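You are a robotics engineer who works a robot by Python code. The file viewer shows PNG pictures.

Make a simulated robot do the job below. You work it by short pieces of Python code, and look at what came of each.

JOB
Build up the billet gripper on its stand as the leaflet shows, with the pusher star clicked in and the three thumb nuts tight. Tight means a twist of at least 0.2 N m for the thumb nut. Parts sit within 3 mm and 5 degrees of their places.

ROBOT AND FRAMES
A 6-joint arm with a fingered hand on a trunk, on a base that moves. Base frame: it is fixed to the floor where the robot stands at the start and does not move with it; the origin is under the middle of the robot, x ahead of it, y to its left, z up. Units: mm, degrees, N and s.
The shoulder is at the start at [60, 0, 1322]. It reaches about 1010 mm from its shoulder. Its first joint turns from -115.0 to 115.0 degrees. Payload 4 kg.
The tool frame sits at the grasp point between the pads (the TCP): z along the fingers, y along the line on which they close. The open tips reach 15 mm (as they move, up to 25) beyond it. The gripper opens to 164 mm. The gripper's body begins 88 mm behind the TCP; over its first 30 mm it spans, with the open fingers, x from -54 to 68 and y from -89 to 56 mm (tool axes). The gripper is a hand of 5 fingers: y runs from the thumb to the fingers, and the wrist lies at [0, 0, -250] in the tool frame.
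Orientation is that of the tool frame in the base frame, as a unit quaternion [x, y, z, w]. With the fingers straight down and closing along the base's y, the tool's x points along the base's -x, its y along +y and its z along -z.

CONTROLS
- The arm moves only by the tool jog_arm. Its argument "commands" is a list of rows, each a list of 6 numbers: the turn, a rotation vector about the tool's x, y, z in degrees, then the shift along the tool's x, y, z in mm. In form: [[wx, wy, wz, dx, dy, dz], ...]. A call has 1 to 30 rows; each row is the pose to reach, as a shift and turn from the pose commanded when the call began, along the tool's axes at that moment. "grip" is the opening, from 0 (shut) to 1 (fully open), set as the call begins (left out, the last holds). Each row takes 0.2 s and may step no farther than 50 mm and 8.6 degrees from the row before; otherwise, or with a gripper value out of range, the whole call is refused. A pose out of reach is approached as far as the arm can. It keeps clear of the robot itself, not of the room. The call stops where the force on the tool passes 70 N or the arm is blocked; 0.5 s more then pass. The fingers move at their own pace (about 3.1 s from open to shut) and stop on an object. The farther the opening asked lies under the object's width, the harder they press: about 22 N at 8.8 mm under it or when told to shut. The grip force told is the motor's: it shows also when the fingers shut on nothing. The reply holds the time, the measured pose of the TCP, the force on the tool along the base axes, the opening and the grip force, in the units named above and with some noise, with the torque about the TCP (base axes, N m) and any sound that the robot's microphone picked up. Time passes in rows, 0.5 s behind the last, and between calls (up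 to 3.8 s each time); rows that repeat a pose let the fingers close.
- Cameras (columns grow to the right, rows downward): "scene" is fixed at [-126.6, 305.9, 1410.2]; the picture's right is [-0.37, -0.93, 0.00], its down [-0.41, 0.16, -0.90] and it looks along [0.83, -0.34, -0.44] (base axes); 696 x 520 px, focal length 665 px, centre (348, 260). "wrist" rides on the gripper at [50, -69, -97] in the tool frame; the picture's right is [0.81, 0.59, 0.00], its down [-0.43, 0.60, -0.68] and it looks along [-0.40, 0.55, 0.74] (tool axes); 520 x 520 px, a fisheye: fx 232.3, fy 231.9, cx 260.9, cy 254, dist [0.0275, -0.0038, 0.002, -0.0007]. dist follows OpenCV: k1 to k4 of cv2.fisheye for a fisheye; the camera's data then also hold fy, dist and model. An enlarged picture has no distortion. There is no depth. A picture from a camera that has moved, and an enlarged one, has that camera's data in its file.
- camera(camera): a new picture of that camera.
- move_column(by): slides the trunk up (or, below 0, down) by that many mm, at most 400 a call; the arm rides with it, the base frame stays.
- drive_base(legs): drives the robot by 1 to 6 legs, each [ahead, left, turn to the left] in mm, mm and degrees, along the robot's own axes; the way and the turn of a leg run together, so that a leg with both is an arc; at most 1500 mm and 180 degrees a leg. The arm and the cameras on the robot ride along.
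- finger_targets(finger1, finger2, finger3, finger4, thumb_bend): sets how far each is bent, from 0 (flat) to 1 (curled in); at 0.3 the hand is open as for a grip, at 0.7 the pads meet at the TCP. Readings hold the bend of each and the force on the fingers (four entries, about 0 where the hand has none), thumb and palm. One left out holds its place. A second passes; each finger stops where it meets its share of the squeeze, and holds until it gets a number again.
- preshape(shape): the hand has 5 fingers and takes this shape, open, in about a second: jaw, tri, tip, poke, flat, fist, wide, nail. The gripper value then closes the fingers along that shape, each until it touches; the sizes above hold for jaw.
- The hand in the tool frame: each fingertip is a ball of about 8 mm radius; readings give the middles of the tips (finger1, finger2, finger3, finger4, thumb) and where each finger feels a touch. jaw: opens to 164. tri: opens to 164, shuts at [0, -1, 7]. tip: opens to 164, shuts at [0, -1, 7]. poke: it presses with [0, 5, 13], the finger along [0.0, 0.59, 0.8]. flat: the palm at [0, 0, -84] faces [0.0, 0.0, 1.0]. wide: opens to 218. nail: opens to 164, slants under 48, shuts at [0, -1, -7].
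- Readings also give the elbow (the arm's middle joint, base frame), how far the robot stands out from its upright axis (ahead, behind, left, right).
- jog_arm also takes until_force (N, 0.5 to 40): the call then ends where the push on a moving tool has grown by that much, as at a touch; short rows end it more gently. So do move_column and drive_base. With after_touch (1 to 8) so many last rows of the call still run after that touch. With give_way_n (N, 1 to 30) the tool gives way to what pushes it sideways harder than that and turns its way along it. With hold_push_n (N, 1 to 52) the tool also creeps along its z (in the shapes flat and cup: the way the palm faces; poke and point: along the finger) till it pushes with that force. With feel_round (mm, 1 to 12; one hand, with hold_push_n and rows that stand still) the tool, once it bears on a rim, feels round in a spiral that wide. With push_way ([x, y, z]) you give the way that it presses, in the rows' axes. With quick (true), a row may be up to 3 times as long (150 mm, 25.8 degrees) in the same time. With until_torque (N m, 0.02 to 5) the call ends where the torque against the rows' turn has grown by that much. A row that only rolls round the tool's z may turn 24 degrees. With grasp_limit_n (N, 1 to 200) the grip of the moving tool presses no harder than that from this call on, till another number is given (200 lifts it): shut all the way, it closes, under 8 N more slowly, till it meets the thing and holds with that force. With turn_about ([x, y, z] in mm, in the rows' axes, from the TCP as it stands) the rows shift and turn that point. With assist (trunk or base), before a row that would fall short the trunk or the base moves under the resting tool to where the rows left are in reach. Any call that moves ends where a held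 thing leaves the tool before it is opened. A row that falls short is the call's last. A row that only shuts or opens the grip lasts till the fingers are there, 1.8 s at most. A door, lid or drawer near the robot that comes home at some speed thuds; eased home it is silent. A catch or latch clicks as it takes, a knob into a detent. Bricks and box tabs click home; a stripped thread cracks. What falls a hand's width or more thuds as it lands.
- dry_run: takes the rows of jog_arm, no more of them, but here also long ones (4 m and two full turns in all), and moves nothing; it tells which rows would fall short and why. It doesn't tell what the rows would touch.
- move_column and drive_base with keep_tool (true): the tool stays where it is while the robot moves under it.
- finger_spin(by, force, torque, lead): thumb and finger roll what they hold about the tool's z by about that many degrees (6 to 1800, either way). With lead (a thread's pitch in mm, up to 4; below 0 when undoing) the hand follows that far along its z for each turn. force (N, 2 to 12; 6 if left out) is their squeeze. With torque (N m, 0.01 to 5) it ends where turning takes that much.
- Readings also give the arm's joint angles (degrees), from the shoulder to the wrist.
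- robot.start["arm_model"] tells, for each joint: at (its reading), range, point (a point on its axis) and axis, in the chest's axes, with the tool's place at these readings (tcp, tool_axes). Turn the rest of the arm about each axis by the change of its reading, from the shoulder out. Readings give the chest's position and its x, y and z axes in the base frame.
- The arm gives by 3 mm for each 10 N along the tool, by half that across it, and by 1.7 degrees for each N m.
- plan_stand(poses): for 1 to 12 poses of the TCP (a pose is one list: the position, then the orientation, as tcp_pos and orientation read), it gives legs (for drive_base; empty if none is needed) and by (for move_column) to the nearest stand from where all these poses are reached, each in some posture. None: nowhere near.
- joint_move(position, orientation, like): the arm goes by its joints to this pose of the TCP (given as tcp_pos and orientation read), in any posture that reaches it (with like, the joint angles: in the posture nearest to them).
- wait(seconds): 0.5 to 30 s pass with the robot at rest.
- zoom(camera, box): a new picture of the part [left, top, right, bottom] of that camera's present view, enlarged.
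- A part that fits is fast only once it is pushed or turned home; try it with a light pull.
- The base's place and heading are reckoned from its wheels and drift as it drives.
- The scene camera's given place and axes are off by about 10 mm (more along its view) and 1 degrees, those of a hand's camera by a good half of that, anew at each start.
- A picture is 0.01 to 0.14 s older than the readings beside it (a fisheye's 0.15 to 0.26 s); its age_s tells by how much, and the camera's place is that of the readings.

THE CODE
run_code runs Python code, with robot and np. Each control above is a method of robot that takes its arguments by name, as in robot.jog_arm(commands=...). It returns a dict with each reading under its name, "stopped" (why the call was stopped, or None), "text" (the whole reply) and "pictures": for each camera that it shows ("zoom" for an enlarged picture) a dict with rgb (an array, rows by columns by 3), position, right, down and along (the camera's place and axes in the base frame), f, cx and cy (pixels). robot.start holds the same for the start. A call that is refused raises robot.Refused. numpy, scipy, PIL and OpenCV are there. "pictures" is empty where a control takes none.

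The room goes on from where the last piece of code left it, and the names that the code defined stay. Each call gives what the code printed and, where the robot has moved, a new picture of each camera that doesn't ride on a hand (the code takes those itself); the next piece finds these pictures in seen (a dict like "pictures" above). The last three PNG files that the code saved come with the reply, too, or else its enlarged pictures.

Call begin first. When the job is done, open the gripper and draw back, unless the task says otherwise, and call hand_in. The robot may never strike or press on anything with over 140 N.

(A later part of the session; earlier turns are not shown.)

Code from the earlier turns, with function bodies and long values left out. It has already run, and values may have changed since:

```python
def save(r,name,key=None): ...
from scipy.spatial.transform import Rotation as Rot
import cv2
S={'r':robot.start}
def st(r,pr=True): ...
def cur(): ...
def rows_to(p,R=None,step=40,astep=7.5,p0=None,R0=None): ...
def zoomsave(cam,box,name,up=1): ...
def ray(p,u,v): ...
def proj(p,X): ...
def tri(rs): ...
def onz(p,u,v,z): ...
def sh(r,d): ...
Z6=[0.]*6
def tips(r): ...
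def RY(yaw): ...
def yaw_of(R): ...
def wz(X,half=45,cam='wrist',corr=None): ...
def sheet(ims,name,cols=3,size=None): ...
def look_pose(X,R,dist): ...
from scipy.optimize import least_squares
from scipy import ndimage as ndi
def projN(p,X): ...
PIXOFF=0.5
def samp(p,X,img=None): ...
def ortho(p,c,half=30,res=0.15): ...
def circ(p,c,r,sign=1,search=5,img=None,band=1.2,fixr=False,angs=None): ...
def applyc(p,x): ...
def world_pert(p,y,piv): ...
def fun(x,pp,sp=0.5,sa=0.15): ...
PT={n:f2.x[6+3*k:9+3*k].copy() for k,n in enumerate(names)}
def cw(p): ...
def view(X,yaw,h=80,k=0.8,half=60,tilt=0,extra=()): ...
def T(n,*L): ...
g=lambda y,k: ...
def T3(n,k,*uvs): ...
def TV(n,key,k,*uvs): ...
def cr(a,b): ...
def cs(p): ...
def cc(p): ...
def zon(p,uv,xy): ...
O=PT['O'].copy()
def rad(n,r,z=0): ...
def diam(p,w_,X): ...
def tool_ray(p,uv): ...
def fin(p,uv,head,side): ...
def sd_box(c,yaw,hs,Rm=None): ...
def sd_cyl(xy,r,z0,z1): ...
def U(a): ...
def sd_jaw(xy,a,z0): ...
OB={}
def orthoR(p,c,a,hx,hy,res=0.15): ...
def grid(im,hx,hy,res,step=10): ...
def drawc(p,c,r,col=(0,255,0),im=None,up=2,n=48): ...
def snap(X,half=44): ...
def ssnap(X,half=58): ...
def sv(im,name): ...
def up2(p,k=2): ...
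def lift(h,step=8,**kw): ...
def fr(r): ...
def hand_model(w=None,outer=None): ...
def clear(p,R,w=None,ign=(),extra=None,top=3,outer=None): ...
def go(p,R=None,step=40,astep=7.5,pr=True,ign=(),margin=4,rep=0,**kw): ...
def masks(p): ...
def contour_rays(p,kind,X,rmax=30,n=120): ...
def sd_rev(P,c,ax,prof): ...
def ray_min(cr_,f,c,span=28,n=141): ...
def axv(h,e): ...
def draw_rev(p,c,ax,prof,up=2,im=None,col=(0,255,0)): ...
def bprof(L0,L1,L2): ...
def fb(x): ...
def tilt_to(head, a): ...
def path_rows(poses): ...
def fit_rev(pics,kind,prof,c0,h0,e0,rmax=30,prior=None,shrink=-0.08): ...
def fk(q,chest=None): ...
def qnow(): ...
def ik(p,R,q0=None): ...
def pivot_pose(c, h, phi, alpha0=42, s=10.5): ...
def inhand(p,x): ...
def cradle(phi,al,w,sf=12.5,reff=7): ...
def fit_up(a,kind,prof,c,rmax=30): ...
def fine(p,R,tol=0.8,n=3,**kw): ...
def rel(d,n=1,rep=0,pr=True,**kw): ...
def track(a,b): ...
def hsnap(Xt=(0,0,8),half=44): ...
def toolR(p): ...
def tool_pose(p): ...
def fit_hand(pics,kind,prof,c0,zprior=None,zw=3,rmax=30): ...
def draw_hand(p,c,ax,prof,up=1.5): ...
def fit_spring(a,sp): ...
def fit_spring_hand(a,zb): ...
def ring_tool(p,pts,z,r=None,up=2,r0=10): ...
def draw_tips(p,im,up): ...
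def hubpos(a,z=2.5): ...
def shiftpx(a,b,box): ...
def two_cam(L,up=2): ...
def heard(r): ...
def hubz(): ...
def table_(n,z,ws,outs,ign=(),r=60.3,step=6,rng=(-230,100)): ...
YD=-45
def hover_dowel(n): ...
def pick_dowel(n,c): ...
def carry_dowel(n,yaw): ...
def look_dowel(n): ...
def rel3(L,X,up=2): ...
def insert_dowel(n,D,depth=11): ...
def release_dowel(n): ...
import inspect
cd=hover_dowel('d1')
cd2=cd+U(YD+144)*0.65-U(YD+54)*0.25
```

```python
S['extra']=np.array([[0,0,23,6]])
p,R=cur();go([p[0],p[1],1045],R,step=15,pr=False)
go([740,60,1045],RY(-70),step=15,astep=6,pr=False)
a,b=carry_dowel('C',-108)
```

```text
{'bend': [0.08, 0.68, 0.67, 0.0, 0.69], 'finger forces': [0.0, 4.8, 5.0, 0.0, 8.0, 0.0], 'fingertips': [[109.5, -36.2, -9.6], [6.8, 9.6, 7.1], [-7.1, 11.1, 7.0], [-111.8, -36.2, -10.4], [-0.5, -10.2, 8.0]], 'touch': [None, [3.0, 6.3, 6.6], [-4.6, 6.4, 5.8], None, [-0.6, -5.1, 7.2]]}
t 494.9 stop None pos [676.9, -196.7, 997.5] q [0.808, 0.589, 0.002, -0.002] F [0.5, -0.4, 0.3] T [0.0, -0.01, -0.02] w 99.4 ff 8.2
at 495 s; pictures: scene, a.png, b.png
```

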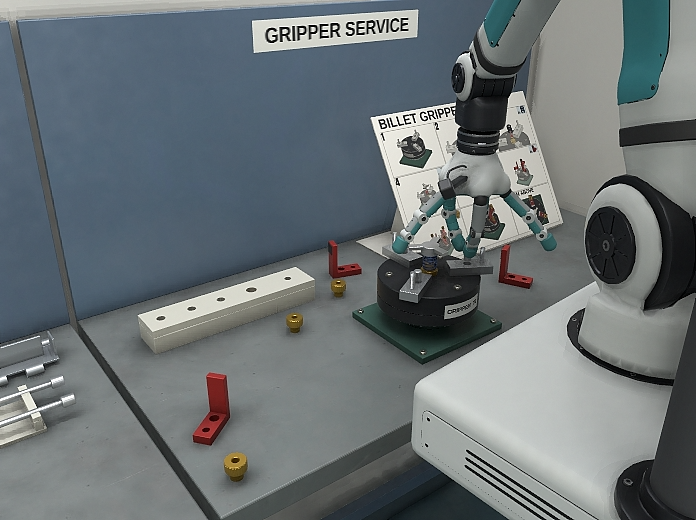

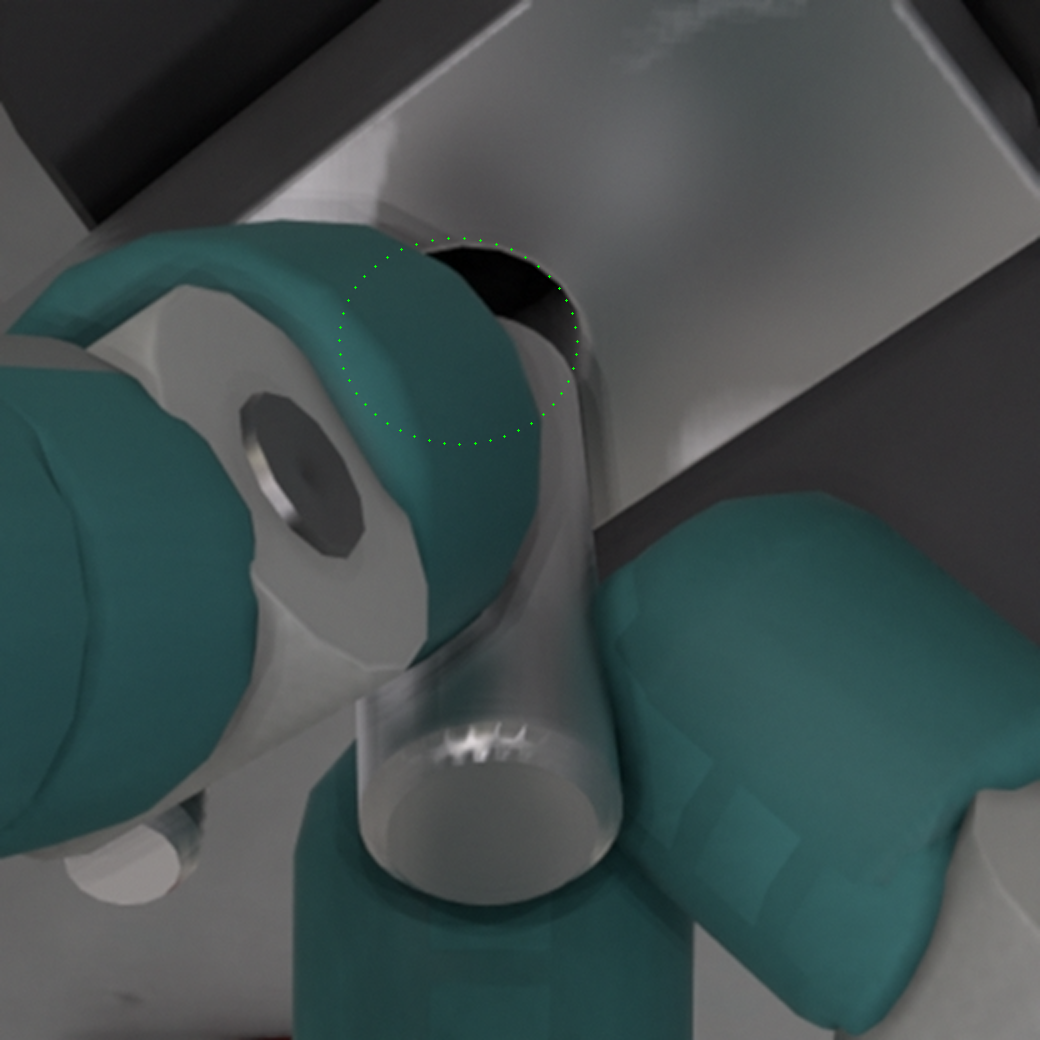

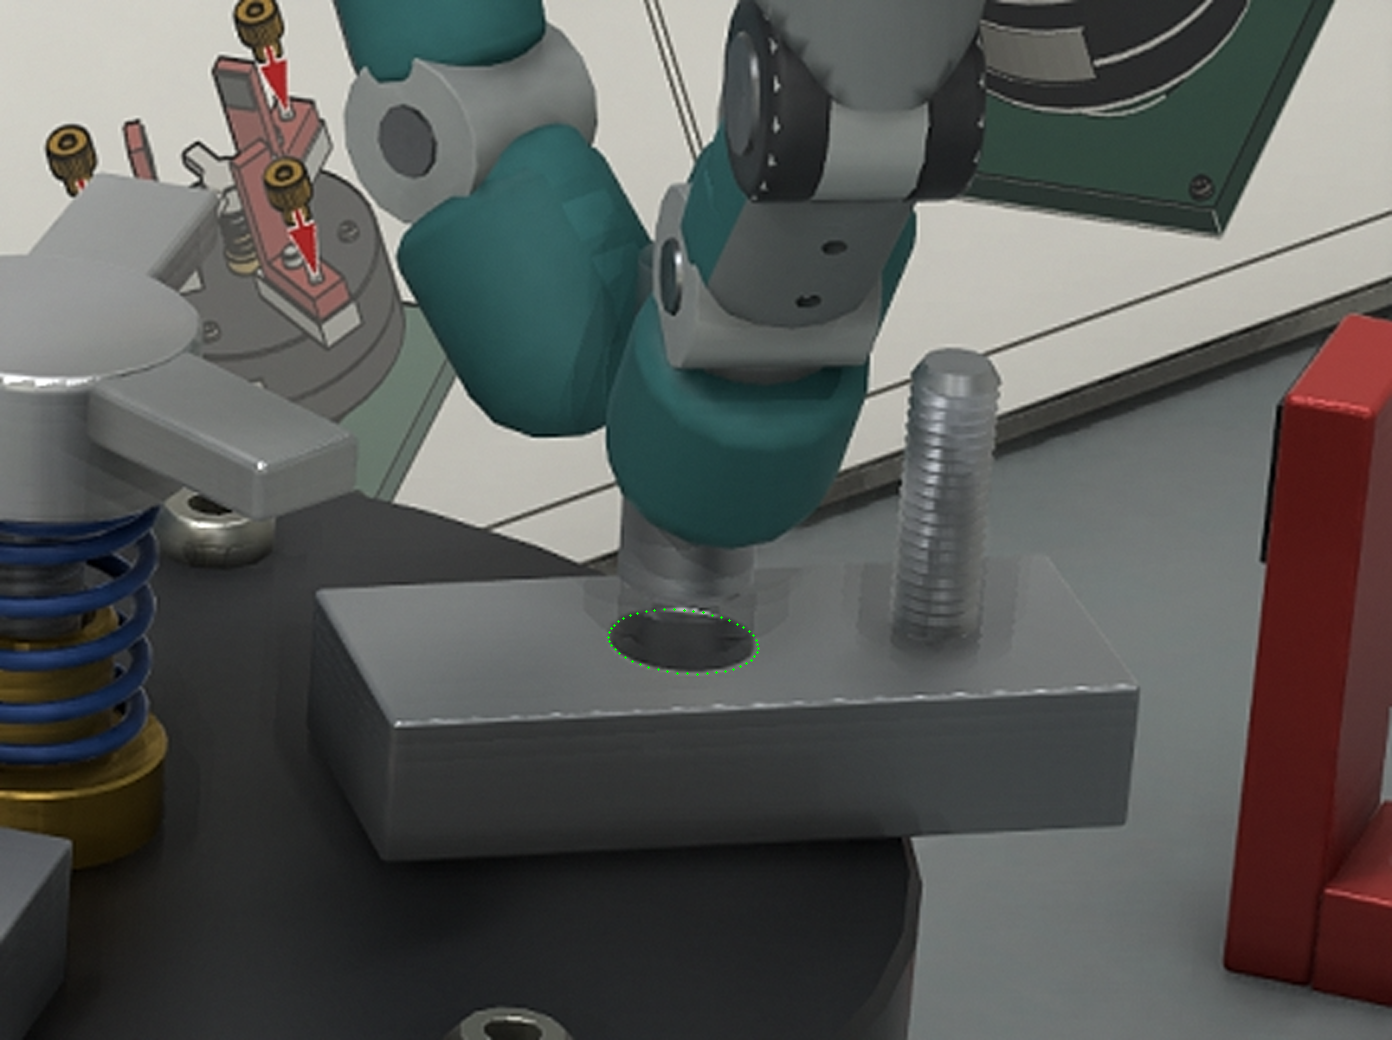

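```python
h=rad('C',60.3,964.7)
D=rel3([(a,(469,405),(462,348)),(b,(686,578),(684,641))],h)
o,d=tool_ray(a,np.array([469,405])/2);Pb=o+d*(27.7-o[2])/d[2];Pw=np.array(a['tcp'])+Rot.from_quat(a['q']).apply(Pb);print(Pb.round(1),(Pw-onz(cc(a),231,174,964.7)).round(2))
if np.linalg.norm(D[:2])<2.5 and 3<D[2]<7: r=insert_dowel('C',D)
```

```text
part-target [0.17 0.41 6.2 ] res 0.17
[-0.1  2.  27.7] [ 0.61 -0.06  5.1 ]
t 497.8 stop None pos [678.5, -195.6, 980.6] q [0.808, 0.59, 0.002, -0.002] F [-1.3, 0.7, -0.7] T [0.02, 0.0, -0.01] w 99.4 ff 9.4
{'bend': [0.08, 0.68, 0.67, 0.0, 0.69], 'finger forces': [0.0, 4.7, 5.0, 0.0, 8.5, 0.1], 'fingertips': [[109.5, -36.2, -9.6], [6.8, 9.6, 7.1], [-7.1, 11.1, 7.0], [-111.8, -36.2, -10.4], [-0.5, -10.2, 8.0]], 'touch': [None, [2.5, 6.0, 7.0], [-4.0, 6.5, 5.4], None, [-1.7, -4.7, 7.0]]}
[]
at 498 s; pictures: scene, a.png, b.png
```

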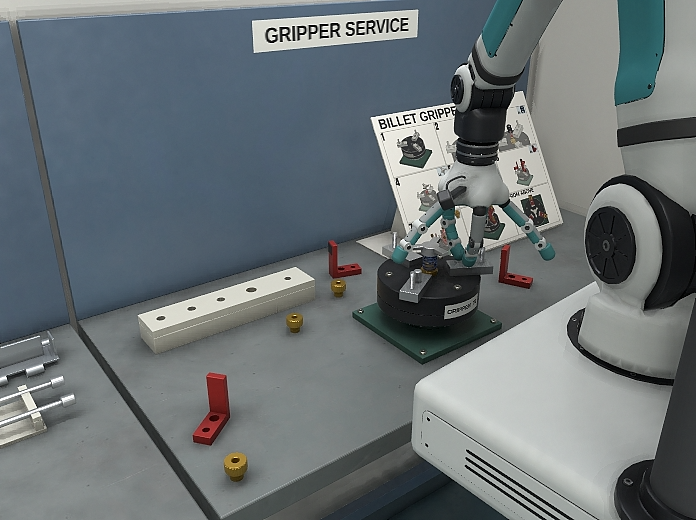

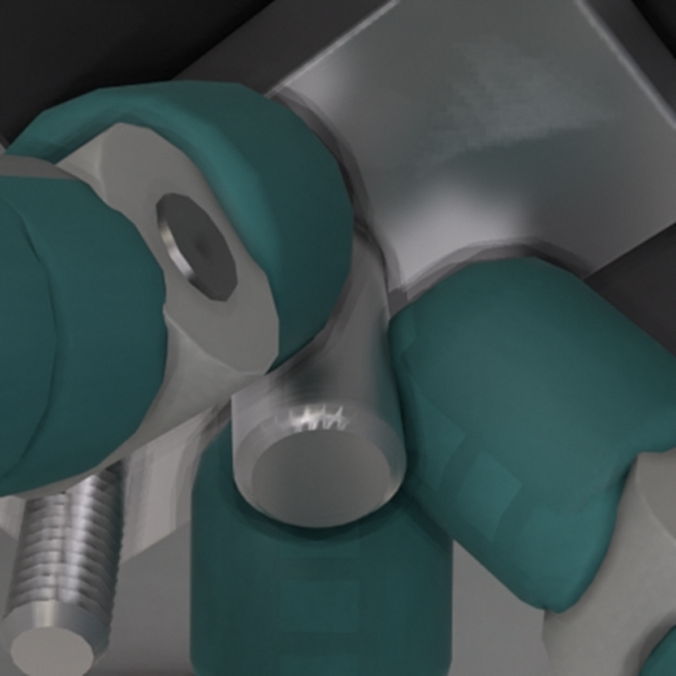

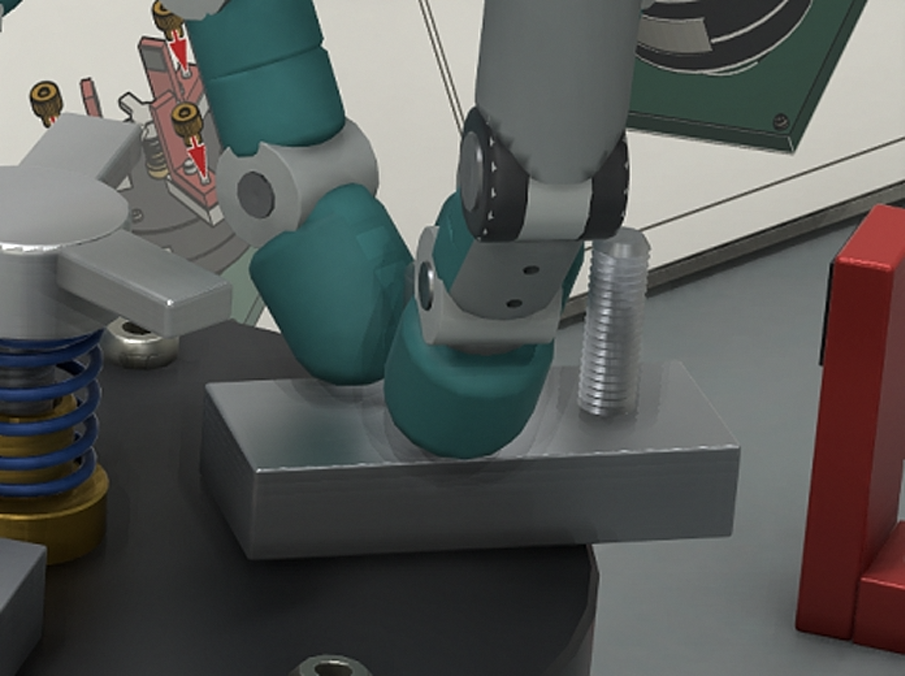

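```python
r=st(robot.jog_arm(commands=[Z6]*3,grip=19/164,grasp_limit_n=10));r=st(robot.wait(seconds=0.6),False);S['extra']=None;fr(r)
r=rel([0,0,14],4,pr=False);r=rel([0,0,60],5);print(heard(r))
OB['dowC']=sd_cyl(rad('C',60.3),6,965,985)
go([640,60,1110],RY(-90),pr=False)
b=ssnap(np.r_[O[:2],975],half=64);im=None
for n in 'ABC': im=drawc(b,rad(n,60.3,982.7),5,im=im,up=2)
sv(im,'a.png')
z=robot.zoom(camera='scene',box=[400,150,570,277])['pictures']['zoom'];sv(up2(z,2),'b.png')
```

```text
t 499.5 stop None pos [678.8, -195.8, 980.8] q [0.808, 0.589, 0.002, -0.002] F [0.3, -0.5, 0.6] T [-0.01, 0.0, -0.04] w 18.1 ff 0.0
{'bend': [0.0, 0.65, 0.65, 0.0, 0.66], 'finger forces': [0.1, 0.0, 0.1, 0.0, 0.0, 0.1], 'fingertips': [[112.2, -36.4, -11.0], [11.3, 13.5, 7.2], [-10.2, 13.9, 6.5], [-113.0, -36.0, -10.7], [0.1, -16.6, 7.1]], 'touch': None}
t 503.0 stop None pos [678.2, -197.7, 1054.1] q [0.808, 0.589, 0.003, -0.001] F [0.1, 0.5, 0.4] T [0.0, 0.03, 0.0] w 17.7 ff 0.1
[]
at 505 s; pictures: scene, a.png, b.png
```

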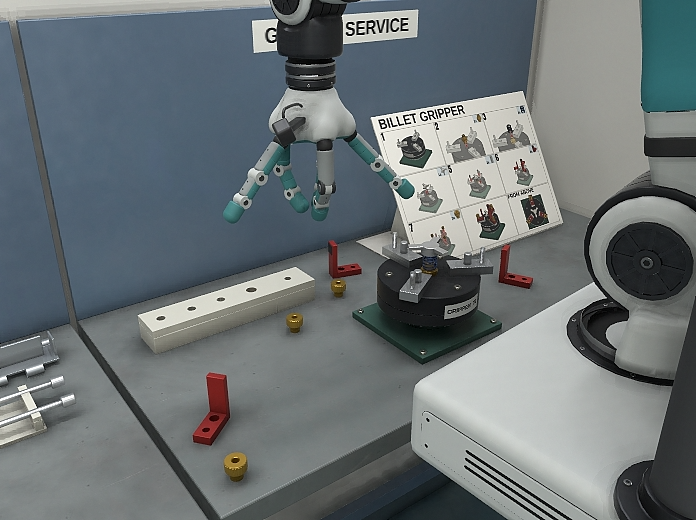

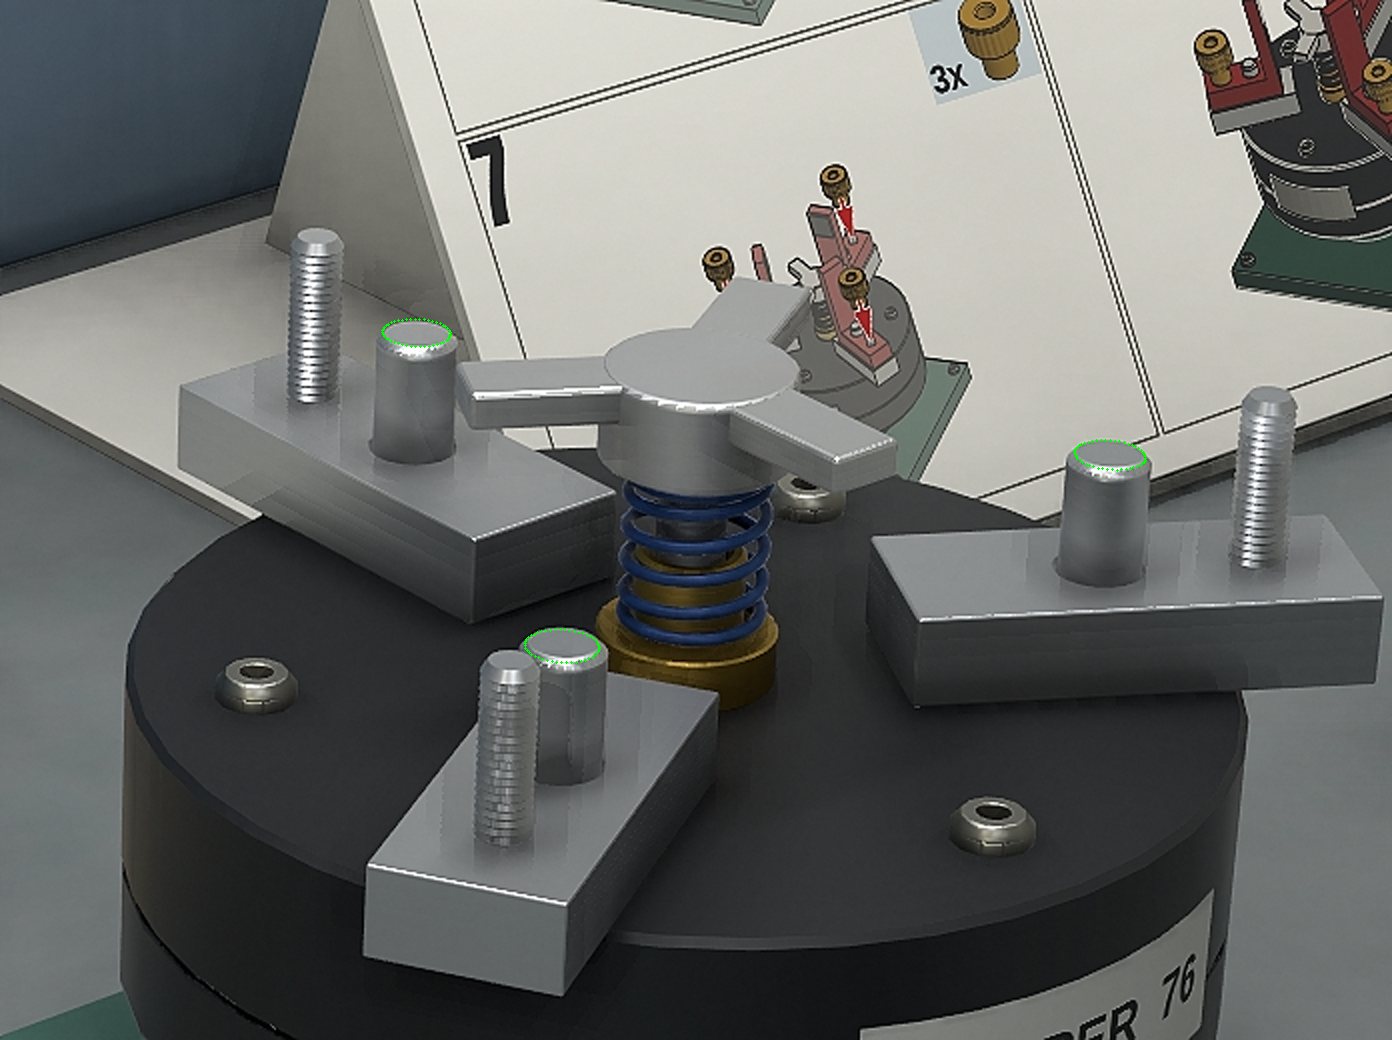

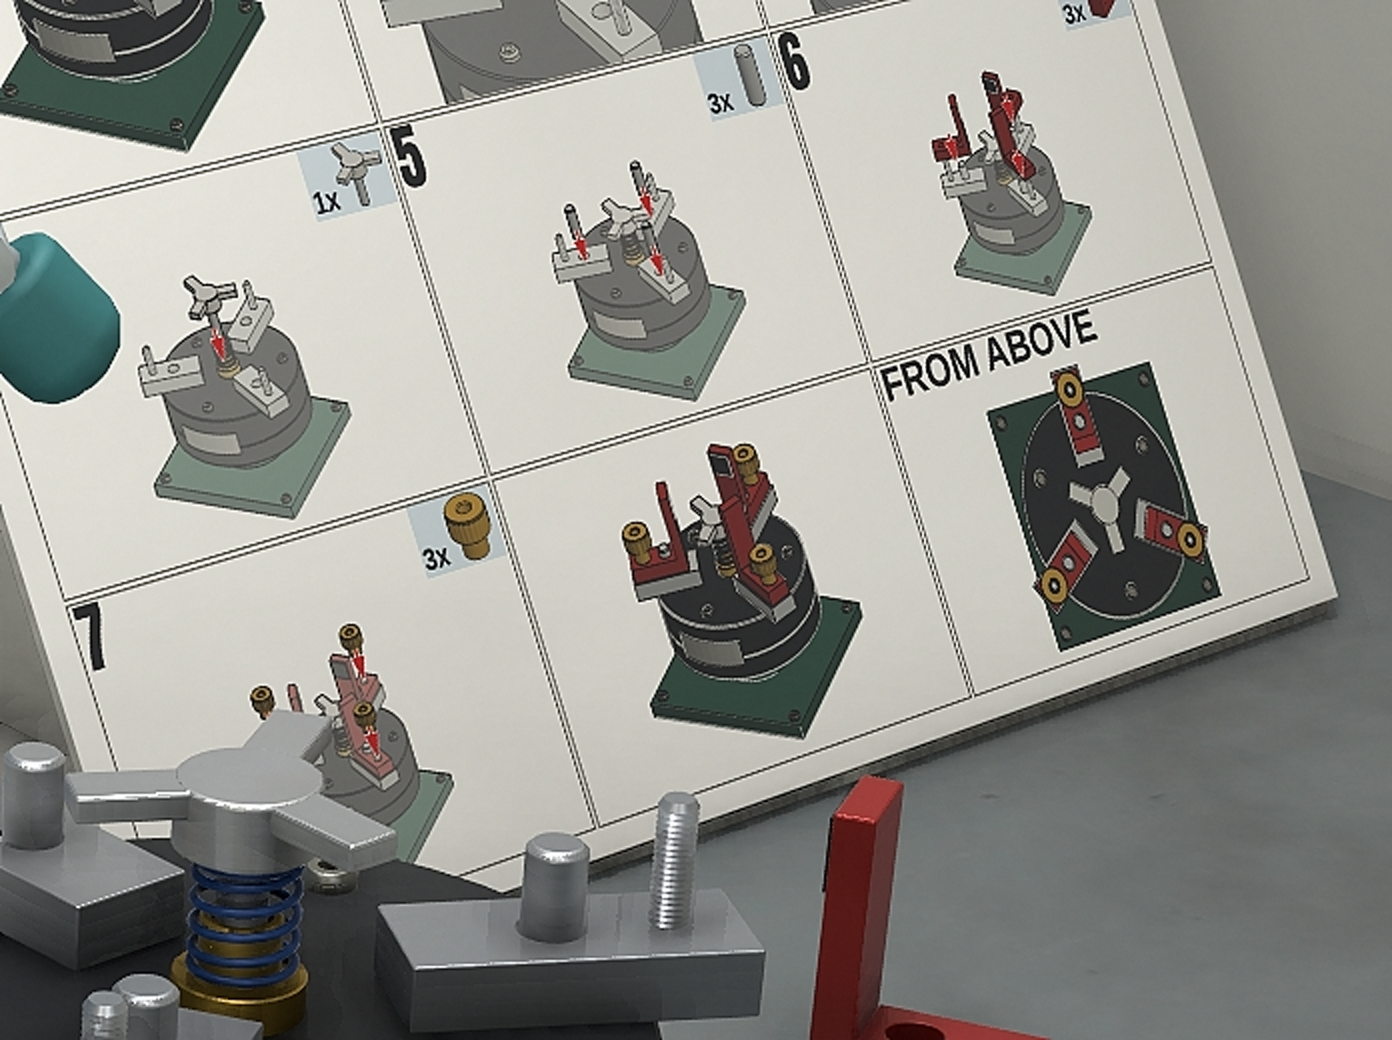

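```python
JW=dict(t=4.4,w=11.5,H=66,L=52,h=12,b=16,s=39,rb=6.6,rs=4.6)
def jaw_lines(J=None):
    J=JW if J is None else J
    t,w,H,L,h=J['t'],J['w'],J['H'],J['L'],J['h'];E={}
    def seg(n,p,q,k=14): E[n]=np.linspace(p,q,k)
    for s,sn in((1,'p'),(-1,'m')):
        seg('top'+sn,[-t,s*w,H],[t,s*w,H],6);seg('vb'+sn,[-t,s*w,0],[-t,s*w,H],24);seg('vf'+sn,[t,s*w,h],[t,s*w,H],20)
        seg('ft'+sn,[t,s*w,h],[L,s*w,h],20);seg('fb'+sn,[-t,s*w,0],[L,s*w,0],22);seg('ve'+sn,[L,s*w,0],[L,s*w,h],6)
    seg('topb',[-t,-w,H],[-t,w,H]);seg('topf',[t,-w,H],[t,w,H]);seg('in',[t,-w,h],[t,w,h]);seg('et',[L,-w,h],[L,w,h]);seg('eb',[L,-w,0],[L,w,0]);seg('bb',[-t,-w,0],[-t,w,0])
    an=np.linspace(0,2*np.pi,33)
    E['big']=np.stack([J['b']+J['rb']*np.cos(an),J['rb']*np.sin(an),0*an+h],1);E['small']=np.stack([J['s']+J['rs']*np.cos(an),J['rs']*np.sin(an),0*an+h],1)
    return E
def RZ(a): return Rot.from_euler('z',a,degrees=True)
def draw_jaw(p,c,Rj,im=None,up=2,col=(0,255,0),J=None):
    im=up2(p,up) if im is None else im
    for n,P in jaw_lines(J).items():
        for q in projN(cc(p),Rj.apply(P)+c)*up: cv2.circle(im,(int(q[0]),int(q[1])),1,col,-1)
    return im
JP={'jawL':(np.array([574.6,216.7,860]),143.6),'jawM':(np.array([905.6,-56.9,860]),-90.3),'jawR':(np.array([780.5,-339.2,860]),-138)}
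c,hd=JP['jawL'];Y=hd+90-360
go([c[0],c[1],1060],RY(Y),grip=30/164,pr=False)
r=go([c[0],c[1],955],RY(Y),step=25,rep=3);fr(r)
a=snap(c+U(hd)*12+[0,0,33],half=70);b=ssnap(c+U(hd)*20+[0,0,35],half=64)
sv(draw_jaw(a,c,RZ(hd)),'a.png');sv(draw_jaw(b,c,RZ(hd)),'b.png')
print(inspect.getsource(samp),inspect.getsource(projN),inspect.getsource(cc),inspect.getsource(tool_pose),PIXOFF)
```

```text
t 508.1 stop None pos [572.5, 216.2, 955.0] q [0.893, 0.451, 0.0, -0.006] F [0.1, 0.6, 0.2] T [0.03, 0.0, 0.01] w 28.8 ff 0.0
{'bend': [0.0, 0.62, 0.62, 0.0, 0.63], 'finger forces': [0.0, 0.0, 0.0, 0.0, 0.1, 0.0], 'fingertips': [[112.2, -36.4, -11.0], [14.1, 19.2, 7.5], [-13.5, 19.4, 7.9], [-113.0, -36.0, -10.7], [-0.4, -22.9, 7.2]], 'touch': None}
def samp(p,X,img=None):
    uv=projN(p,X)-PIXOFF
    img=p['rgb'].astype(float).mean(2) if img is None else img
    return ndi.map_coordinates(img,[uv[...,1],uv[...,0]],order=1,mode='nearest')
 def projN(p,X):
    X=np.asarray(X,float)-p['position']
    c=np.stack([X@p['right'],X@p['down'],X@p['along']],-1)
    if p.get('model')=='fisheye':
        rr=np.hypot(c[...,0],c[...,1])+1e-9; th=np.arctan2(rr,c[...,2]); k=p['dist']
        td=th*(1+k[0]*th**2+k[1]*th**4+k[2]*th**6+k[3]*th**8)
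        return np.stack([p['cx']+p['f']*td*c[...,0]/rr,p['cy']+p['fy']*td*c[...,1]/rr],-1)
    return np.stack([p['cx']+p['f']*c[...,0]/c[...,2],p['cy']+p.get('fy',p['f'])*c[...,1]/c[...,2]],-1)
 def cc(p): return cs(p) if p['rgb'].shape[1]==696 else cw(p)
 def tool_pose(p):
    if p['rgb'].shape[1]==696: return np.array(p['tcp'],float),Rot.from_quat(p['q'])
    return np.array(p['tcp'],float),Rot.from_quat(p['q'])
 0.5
at 508 s; pictures: scene, a.png, b.png
```

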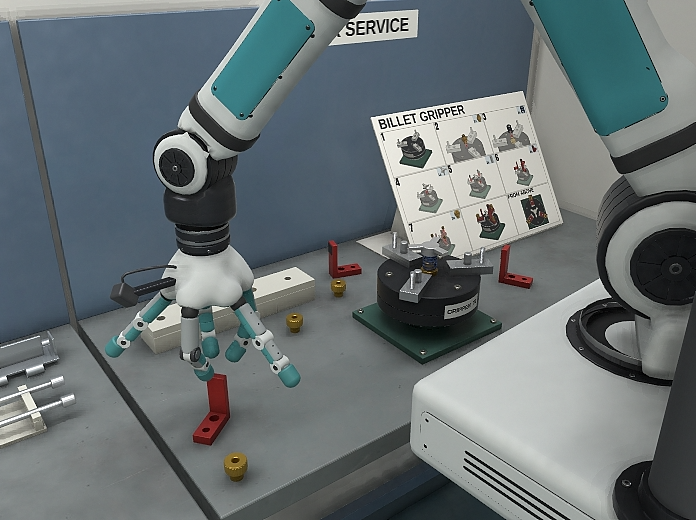

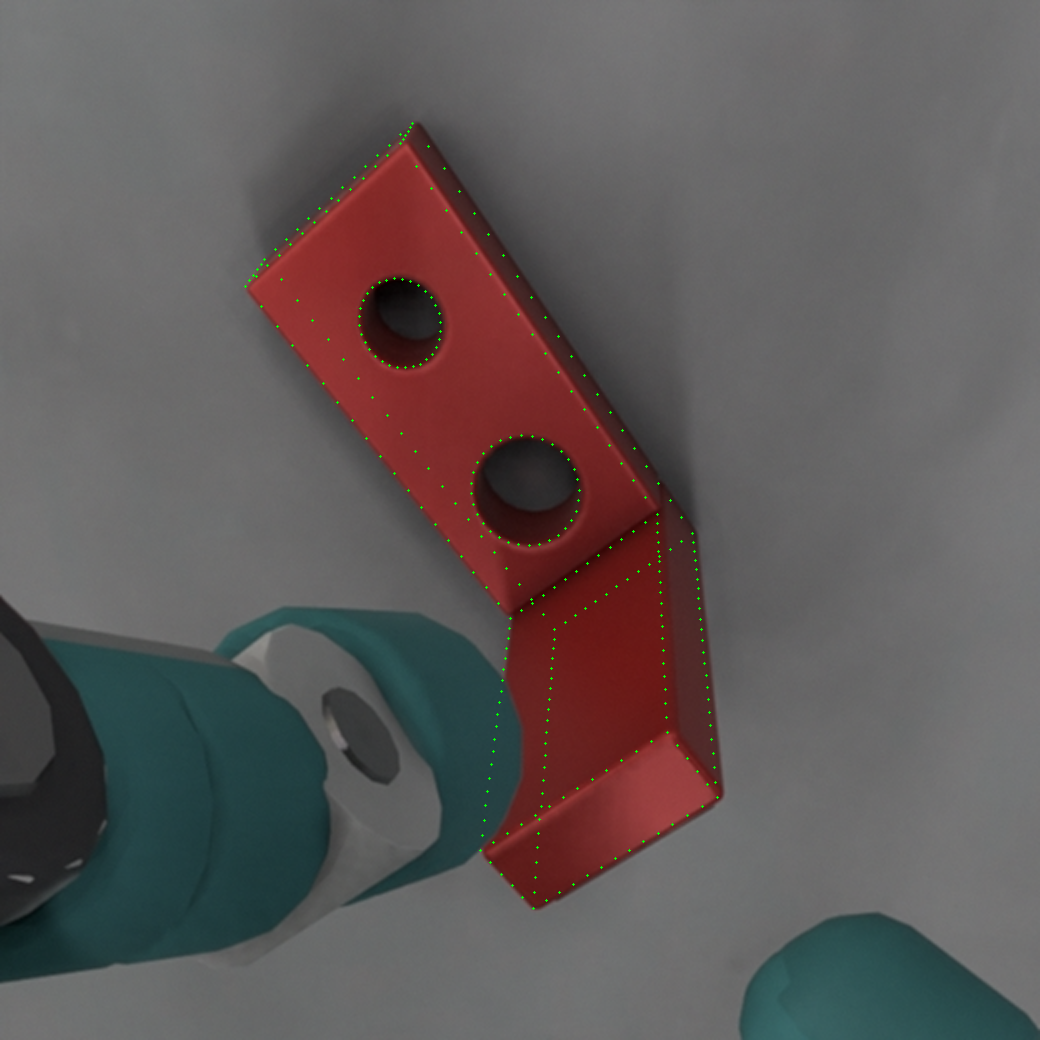

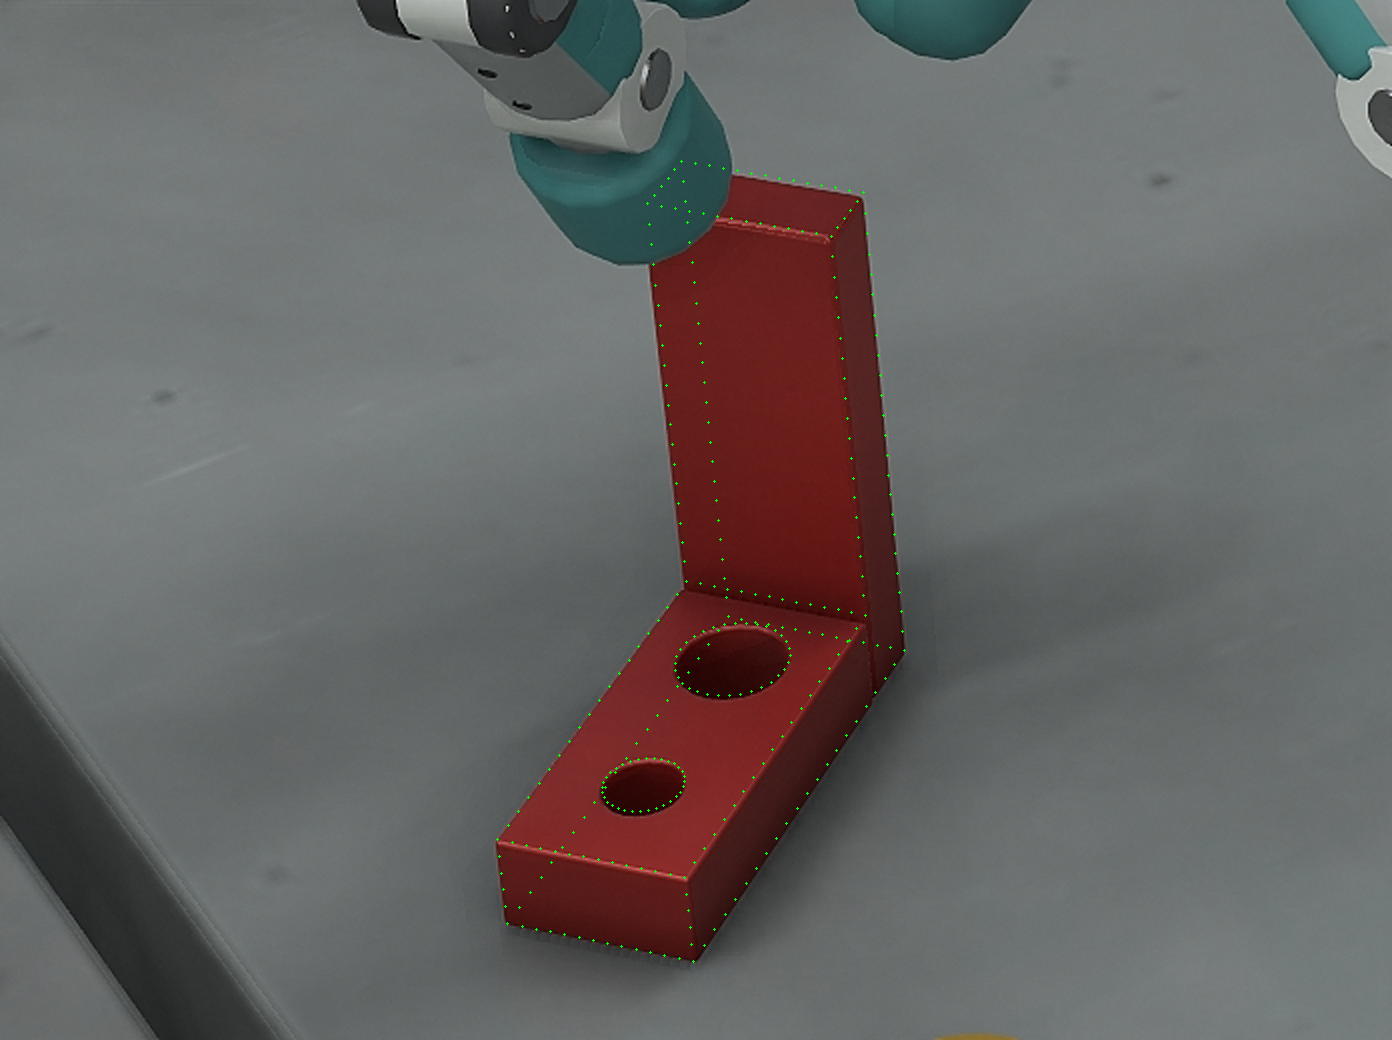

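```python
aL,bL=a,b
JW.update(w=12.0,t=4.5,L=52)
def jaw_sdf(P,J=None,bev=0.6):
    J=JW if J is None else J
    def bx(c,hs):
        q=np.abs(P-np.array(c))-(np.array(hs)-bev);return np.linalg.norm(np.maximum(q,0),axis=-1)+np.minimum(q.max(-1),0)-bev
    return np.minimum(bx([0,0,J['H']/2],[J['t'],J['w'],J['H']/2]),bx([J['L']/2,0,J['h']/2],[J['L']/2,J['w'],J['h']/2]))
def redimg(p):
    im=p['rgb'].astype(float);return (im[...,0]-0.5*(im[...,1]+im[...,2]))/(im.sum(2)+60)
def jaw_obs(p,c,Rj,rng,J=None,holes=True):
    q=cc(p);o=np.array(q['position']);ol=Rj.inv().apply(o-c);red=ndi.gaussian_filter(redimg(p),0.8)
    teal=ndi.binary_dilation(ndi.binary_opening(masks(p)['teal']>0,iterations=2),iterations=6).astype(float)
    lum=np.log(ndi.gaussian_filter(p['rgb'][...,0].astype(float),0.8)+20)
    Hm=p.get('hand');out=[];H_,W_=red.shape
    sc=p['f']/((c-o)@q['along'])
    for n,P in jaw_lines(J).items():
        hole=n in('big','small')
        if hole and not holes: continue
        Tn=np.gradient(P,axis=0)
        for i in range(1,len(P)-1):
            X=P[i];v=X-ol;L_=np.linalg.norm(v);v/=L_
            if jaw_sdf(X-v*np.arange(2,80,1.0)[:,None],J).min()<-0.3: continue
            m=np.cross(v,Tn[i]);m/=np.linalg.norm(m);ts=np.arange(-80,80,0.5)[:,None]*v
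            if hole:
                cen=P[:-1].mean(0)
                if (X-cen)@m<0: m=-m
            else:
                h1=jaw_sdf(X+m*1.2+ts,J).min()<0;h2=jaw_sdf(X-m*1.2+ts,J).min()<0
                if h1==h2: continue
                if h1: m=-m
            Xw=Rj.apply(X)+c;mw=Rj.apply(m)
            if Hm is not None:
                vw=Rj.apply(v);tt=np.clip((Hm[:,:3]-o)@vw,0,L_+3)
                if (np.linalg.norm(o+tt[:,None]*vw-Hm[:,:3],axis=1)-Hm[:,3]).min()<1.5: continue
            t=np.arange(-rng,rng+0.01,0.05);uv=projN(q,Xw+t[:,None]*mw)-PIXOFF
            if uv.min()<2 or uv[:,0].max()>W_-3 or uv[:,1].max()>H_-3: continue
            s_=lambda I:ndi.map_coordinates(I,[uv[:,1],uv[:,0]],order=1)
            g=ndi.gaussian_filter1d(s_(lum) if hole else -s_(red),3,order=1,mode='nearest')/0.05
            k=g.argmax()
            if k in(0,len(t)-1) or g[k]<(0.2 if hole else 0.08) or s_(teal)[k]>0: continue
            out.append((n,i,m,Xw+t[k]*mw,mw,hole))
    return out
def fit_jaw(pics,c,Rj,free=(1,1,1,1,1,1),rngs=(4,2,1.2),dims=(),offw=0.4,pr=True):
    c=np.array(c,float);J=dict(JW);offs=np.zeros((len(pics),3));free=np.array(free,float);piv=np.array([15,0,15.])
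    for rg in rngs:
        ob=[jaw_obs(p,c+offs[i],Rj,rg,J) for i,p in enumerate(pics)]
        def pose(x):
            Rn=Rot.from_rotvec(x[3:6]*free[3:],degrees=True)*Rj;return c+Rj.apply(piv)-Rn.apply(piv)+x[:3]*free[:3],Rn
        def fb(x):
            cn,Rn=pose(x);Jn=dict(J);Jn.update({k:J[k]+x[6+3*len(pics)+j] for j,k in enumerate(dims)});E=jaw_lines(Jn);out=[x[:6]*0.01,x[6+3*len(pics):]*0.05]
            for i,o_ in enumerate(ob):
                of=x[6+3*i:9+3*i];out.append(of*(30 if i==0 else offw))
                if not o_: continue
                X=np.array([E[n][k]-(0 if hole else 0.15)*m for n,k,m,_,_,hole in o_]);Y=np.array([e[3] for e in o_]);M=np.array([e[4] for e in o_])
                out.append(((Rn.apply(X)+cn+of-Y)*M).sum(1)*np.array([0.6 if e[5] else 1 for e in o_]))
            return np.concatenate(out)
        f=least_squares(fb,np.r_[np.zeros(6),offs.ravel(),np.zeros(len(dims))],loss='cauchy',f_scale=0.15*rg)
        c,Rj=pose(f.x);offs=f.x[6:6+3*len(pics)].reshape(-1,3);J.update({k:J[k]+f.x[6+3*len(pics)+j] for j,k in enumerate(dims)})
    e=Rj.as_euler('ZYX',degrees=True)
    if pr: print('jaw c',c.round(2),'head,pitch,roll',e.round(2),'n',[len(o_) for o_ in ob],'med',np.median(np.abs(f.fun)).round(3),'offs',offs[1:].round(2),{k:round(J[k],2) for k in dims})
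    return c,Rj,offs
def tag(p):
    H=hand_model();t,R=cur();p['hand']=np.c_[R.apply(H[:,:3])+t,H[:,3]];return p
tag(aL);tag(bL);c,hd=JP['jawL']
x=fit_jaw([aL,bL],c,RZ(hd),free=(1,1,0,0,0,1),dims=('t','w','H','L','h','b','s','rb','rs'))
x=fit_jaw([bL],c,RZ(hd),free=(1,1,0,0,0,1),dims=('t','w','H','L','h','b','s','rb','rs'))
x=fit_jaw([aL],c,RZ(hd))
x=fit_jaw([bL],c,RZ(hd))
x=fit_jaw([aL,bL],c,RZ(hd))
```

```text
jaw c [574.   217.03 860.  ] head,pitch,roll [143.65   0.     0.  ] n [0, 162] med 0.009 offs [[-0.  0.  0.]] {'t': np.float64(4.29), 'w': np.float64(11.95), 'H': np.float64(66.15), 'L': np.float64(51.61), 'h': np.float64(11.71), 'b': np.float64(15.8), 's': np.float64(38.76), 'rb': np.float64(6.38), 'rs': np.float64(4.62)}
jaw c [574.01 217.03 860.  ] head,pitch,roll [143.63   0.     0.  ] n [162] med 0.0 offs [] {'t': np.float64(4.28), 'w': np.float64(11.95), 'H': np.float64(66.14), 'L': np.float64(51.62), 'h': np.float64(11.69), 'b': np.float64(15.8), 's': np.float64(38.74), 'rb': np.float64(6.38), 'rs': np.float64(4.62)}
jaw c [574.6 216.7 860. ] head,pitch,roll [143.6   0.    0. ] n [0] med 0.0 offs [] {}
jaw c [577.24 216.54 857.16] head,pitch,roll [143.74  -0.38   0.36] n [162] med 0.05 offs [] {}
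jaw c [578.49 216.36 856.22] head,pitch,roll [143.64  -0.22   0.28] n [0, 162] med 0.038 offs [[ 0. -0. -0.]] {}
at 508 s; pictures: none, as the robot has not moved
```

```python
def tag(p):
    H=hand_model();t,R=cur()
    if p['rgb'].shape[1]==520: H=H[H[:,2]>-85]
    p['hand']=np.c_[R.apply(H[:,:3])+t,H[:,3]];return p
tag(aL);c,hd=JP['jawL']
x=fit_jaw([aL],c,RZ(hd),free=(1,1,0,0,0,1),dims=('t','w','H','L','h','b','s','rb','rs'))
JW.update(t=4.4,w=12.0,H=66,L=51.6,h=11.9,b=15.7,s=38.7,rb=6.5,rs=4.7)
x=fit_jaw([aL],c,RZ(hd))
x=fit_jaw([bL],c,RZ(hd))
x=fit_jaw([aL,bL],c,RZ(hd))
x=fit_jaw([aL,bL],c,RZ(hd),free=(1,1,0,0,0,1))
sv(draw_jaw(aL,x[0],x[1]),'a.png')
```

```text
jaw c [576.32 211.92 860.  ] head,pitch,roll [143.51   0.     0.  ] n [204] med 0.034 offs [] {'t': np.float64(4.11), 'w': np.float64(13.08), 'H': np.float64(59.97), 'L': np.float64(55.72), 'h': np.float64(0.18), 'b': np.float64(16.82), 's': np.float64(41.48), 'rb': np.float64(6.85), 'rs': np.float64(4.91)}
jaw c [574.56 217.19 860.71] head,pitch,roll [ 1.4361e+02 -4.6000e-01  4.0000e-02] n [174] med 0.06 offs [] {}
jaw c [574.83 216.9  859.04] head,pitch,roll [143.61  -0.26   0.27] n [162] med 0.05 offs [] {}
jaw c [574.59 217.22 861.08] head,pitch,roll [143.54  -0.23   0.17] n [174, 162] med 0.065 offs [[ 0.19 -0.31 -2.01]] {}
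jaw c [574.77 216.91 860.  ] head,pitch,roll [143.73   0.     0.  ] n [175, 162] med 0.067 offs [[-0.    0.06 -0.7 ]] {}
at 508 s; pictures: a.png
```

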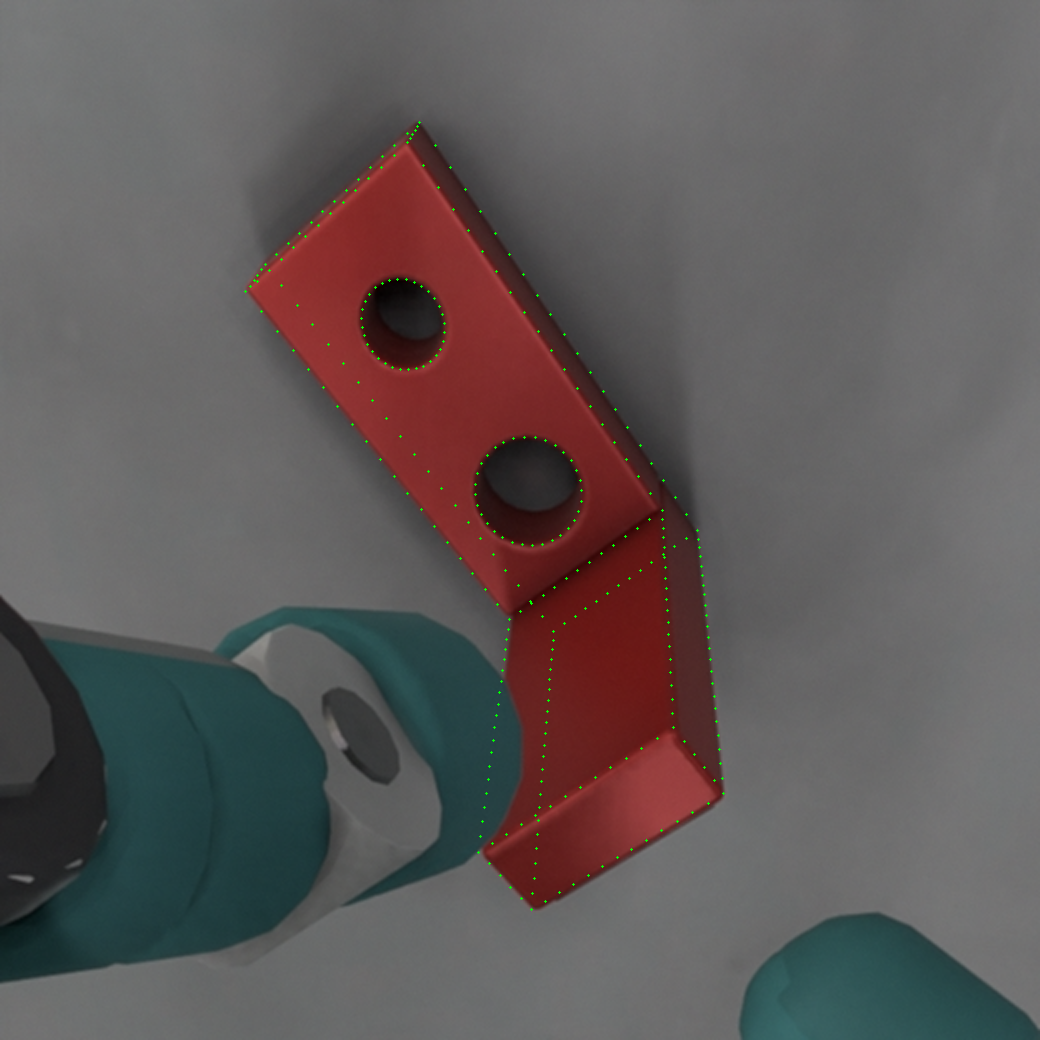

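```python
def pick_jaw(n,c,hd,Y,F=14):
    t=c-U(hd)*1.2
    go([t[0],t[1],943],RY(Y),step=10,pr=False,rep=1,ign=[n])
    r=go([t[0],t[1],919.5],RY(Y),step=6,ign=[n],rep=2,margin=2,until_force=5)
    r=st(robot.jog_arm(commands=[Z6]*4,grip=0.0,grasp_limit_n=F));fr(r)
    assert min(r['finger forces'][k] for k in(1,2,4))>1
    r=st(robot.finger_targets(finger1=0,finger4=0),False)
    r=rel([0,0,15],5,rep=3);fr(r);print(heard(r));del OB[n]
def look_jaw(c=None,Rj=None,half=72,save=True):
    t,R=cur();a=tag(hsnap((0,-14,36),half))
    if c is None: c=t+R.apply(S['jc']);Rj=R*S['jR']
    b=tag(ssnap(c+Rj.apply([20,0,22]),half=52))
    c,Rj,of=fit_jaw([a,b],c,Rj)
    S['jc']=R.inv().apply(c-t);S['jR']=R.inv()*Rj;print('in hand',S['jc'].round(2),(RJ0.inv()*S['jR']).as_rotvec(degrees=True).round(2))
    if save: sv(draw_jaw(a,c,Rj),'a.png');sv(draw_jaw(b,c+of[1],Rj),'b.png')
    return a,b,c,Rj,of
RJ0=RY(90).inv()*RZ(0)
c,Rj,_=x;hd=143.7;Y=hd+90-360
pick_jaw('jawL',c,hd,Y)
S['jc']=np.array([0,-1.5,59.5]);S['jR']=RJ0
a,b,c,Rj,of=look_jaw()
```

```text
t 510.4 stop None pos [576.0, 214.4, 919.7] q [0.893, 0.451, 0.001, -0.001] F [-0.2, -0.3, 0.8] T [0.04, 0.01, 0.0] w 28.8 ff 0.2
t 512.3 stop None pos [576.0, 214.5, 919.5] q [0.893, 0.451, 0.001, -0.001] F [-0.9, 0.1, 0.3] T [-0.05, -0.04, -0.02] w 7.3 ff 14.1
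{'bend': [0.18, 0.68, 0.68, 0.17, 0.68], 'finger forces': [0.0, 9.4, 7.8, 0.0, 14.0, 0.0], 'fingertips': [[99.4, -32.3, -0.3], [5.5, 9.9, 7.0], [-6.7, 9.6, 6.4], [-100.1, -33.3, -0.1], [0.0, -11.3, 6.7]], 'touch': [None, [5.0, 4.8, 7.7], [-6.2, 5.0, 6.1], None, [-0.3, -5.3, 6.7]]}
t 515.0 stop None pos [575.8, 214.7, 933.7] q [0.893, 0.451, 0.001, 0.0] F [0.2, -0.2, -0.8] T [-0.01, 0.0, -0.01] w 94.9 ff 13.9
{'bend': [0.12, 0.68, 0.68, 0.13, 0.68], 'finger forces': [0.1, 7.2, 8.2, 0.0, 12.7, 0.0], 'fingertips': [[106.5, -34.1, -7.0], [7.0, 10.0, 7.5], [-6.7, 9.6, 6.4], [-103.4, -33.9, -3.0], [0.4, -10.7, 5.6]], 'touch': [None, [4.9, 6.6, 7.0], [-4.5, 6.6, 5.9], None, [0.2, -5.8, 6.2]]}
[]
jaw c [574.26 215.88 877.18] head,pitch,roll [1.4377e+02 1.3000e-01 1.5800e+00] n [147, 138] med 0.037 offs [[ 1.88 -1.02 -3.94]] {}
in hand [-0.07 -1.99 56.52] [1.68 0.08 0.18]
at 515 s; pictures: scene, a.png, b.png
```

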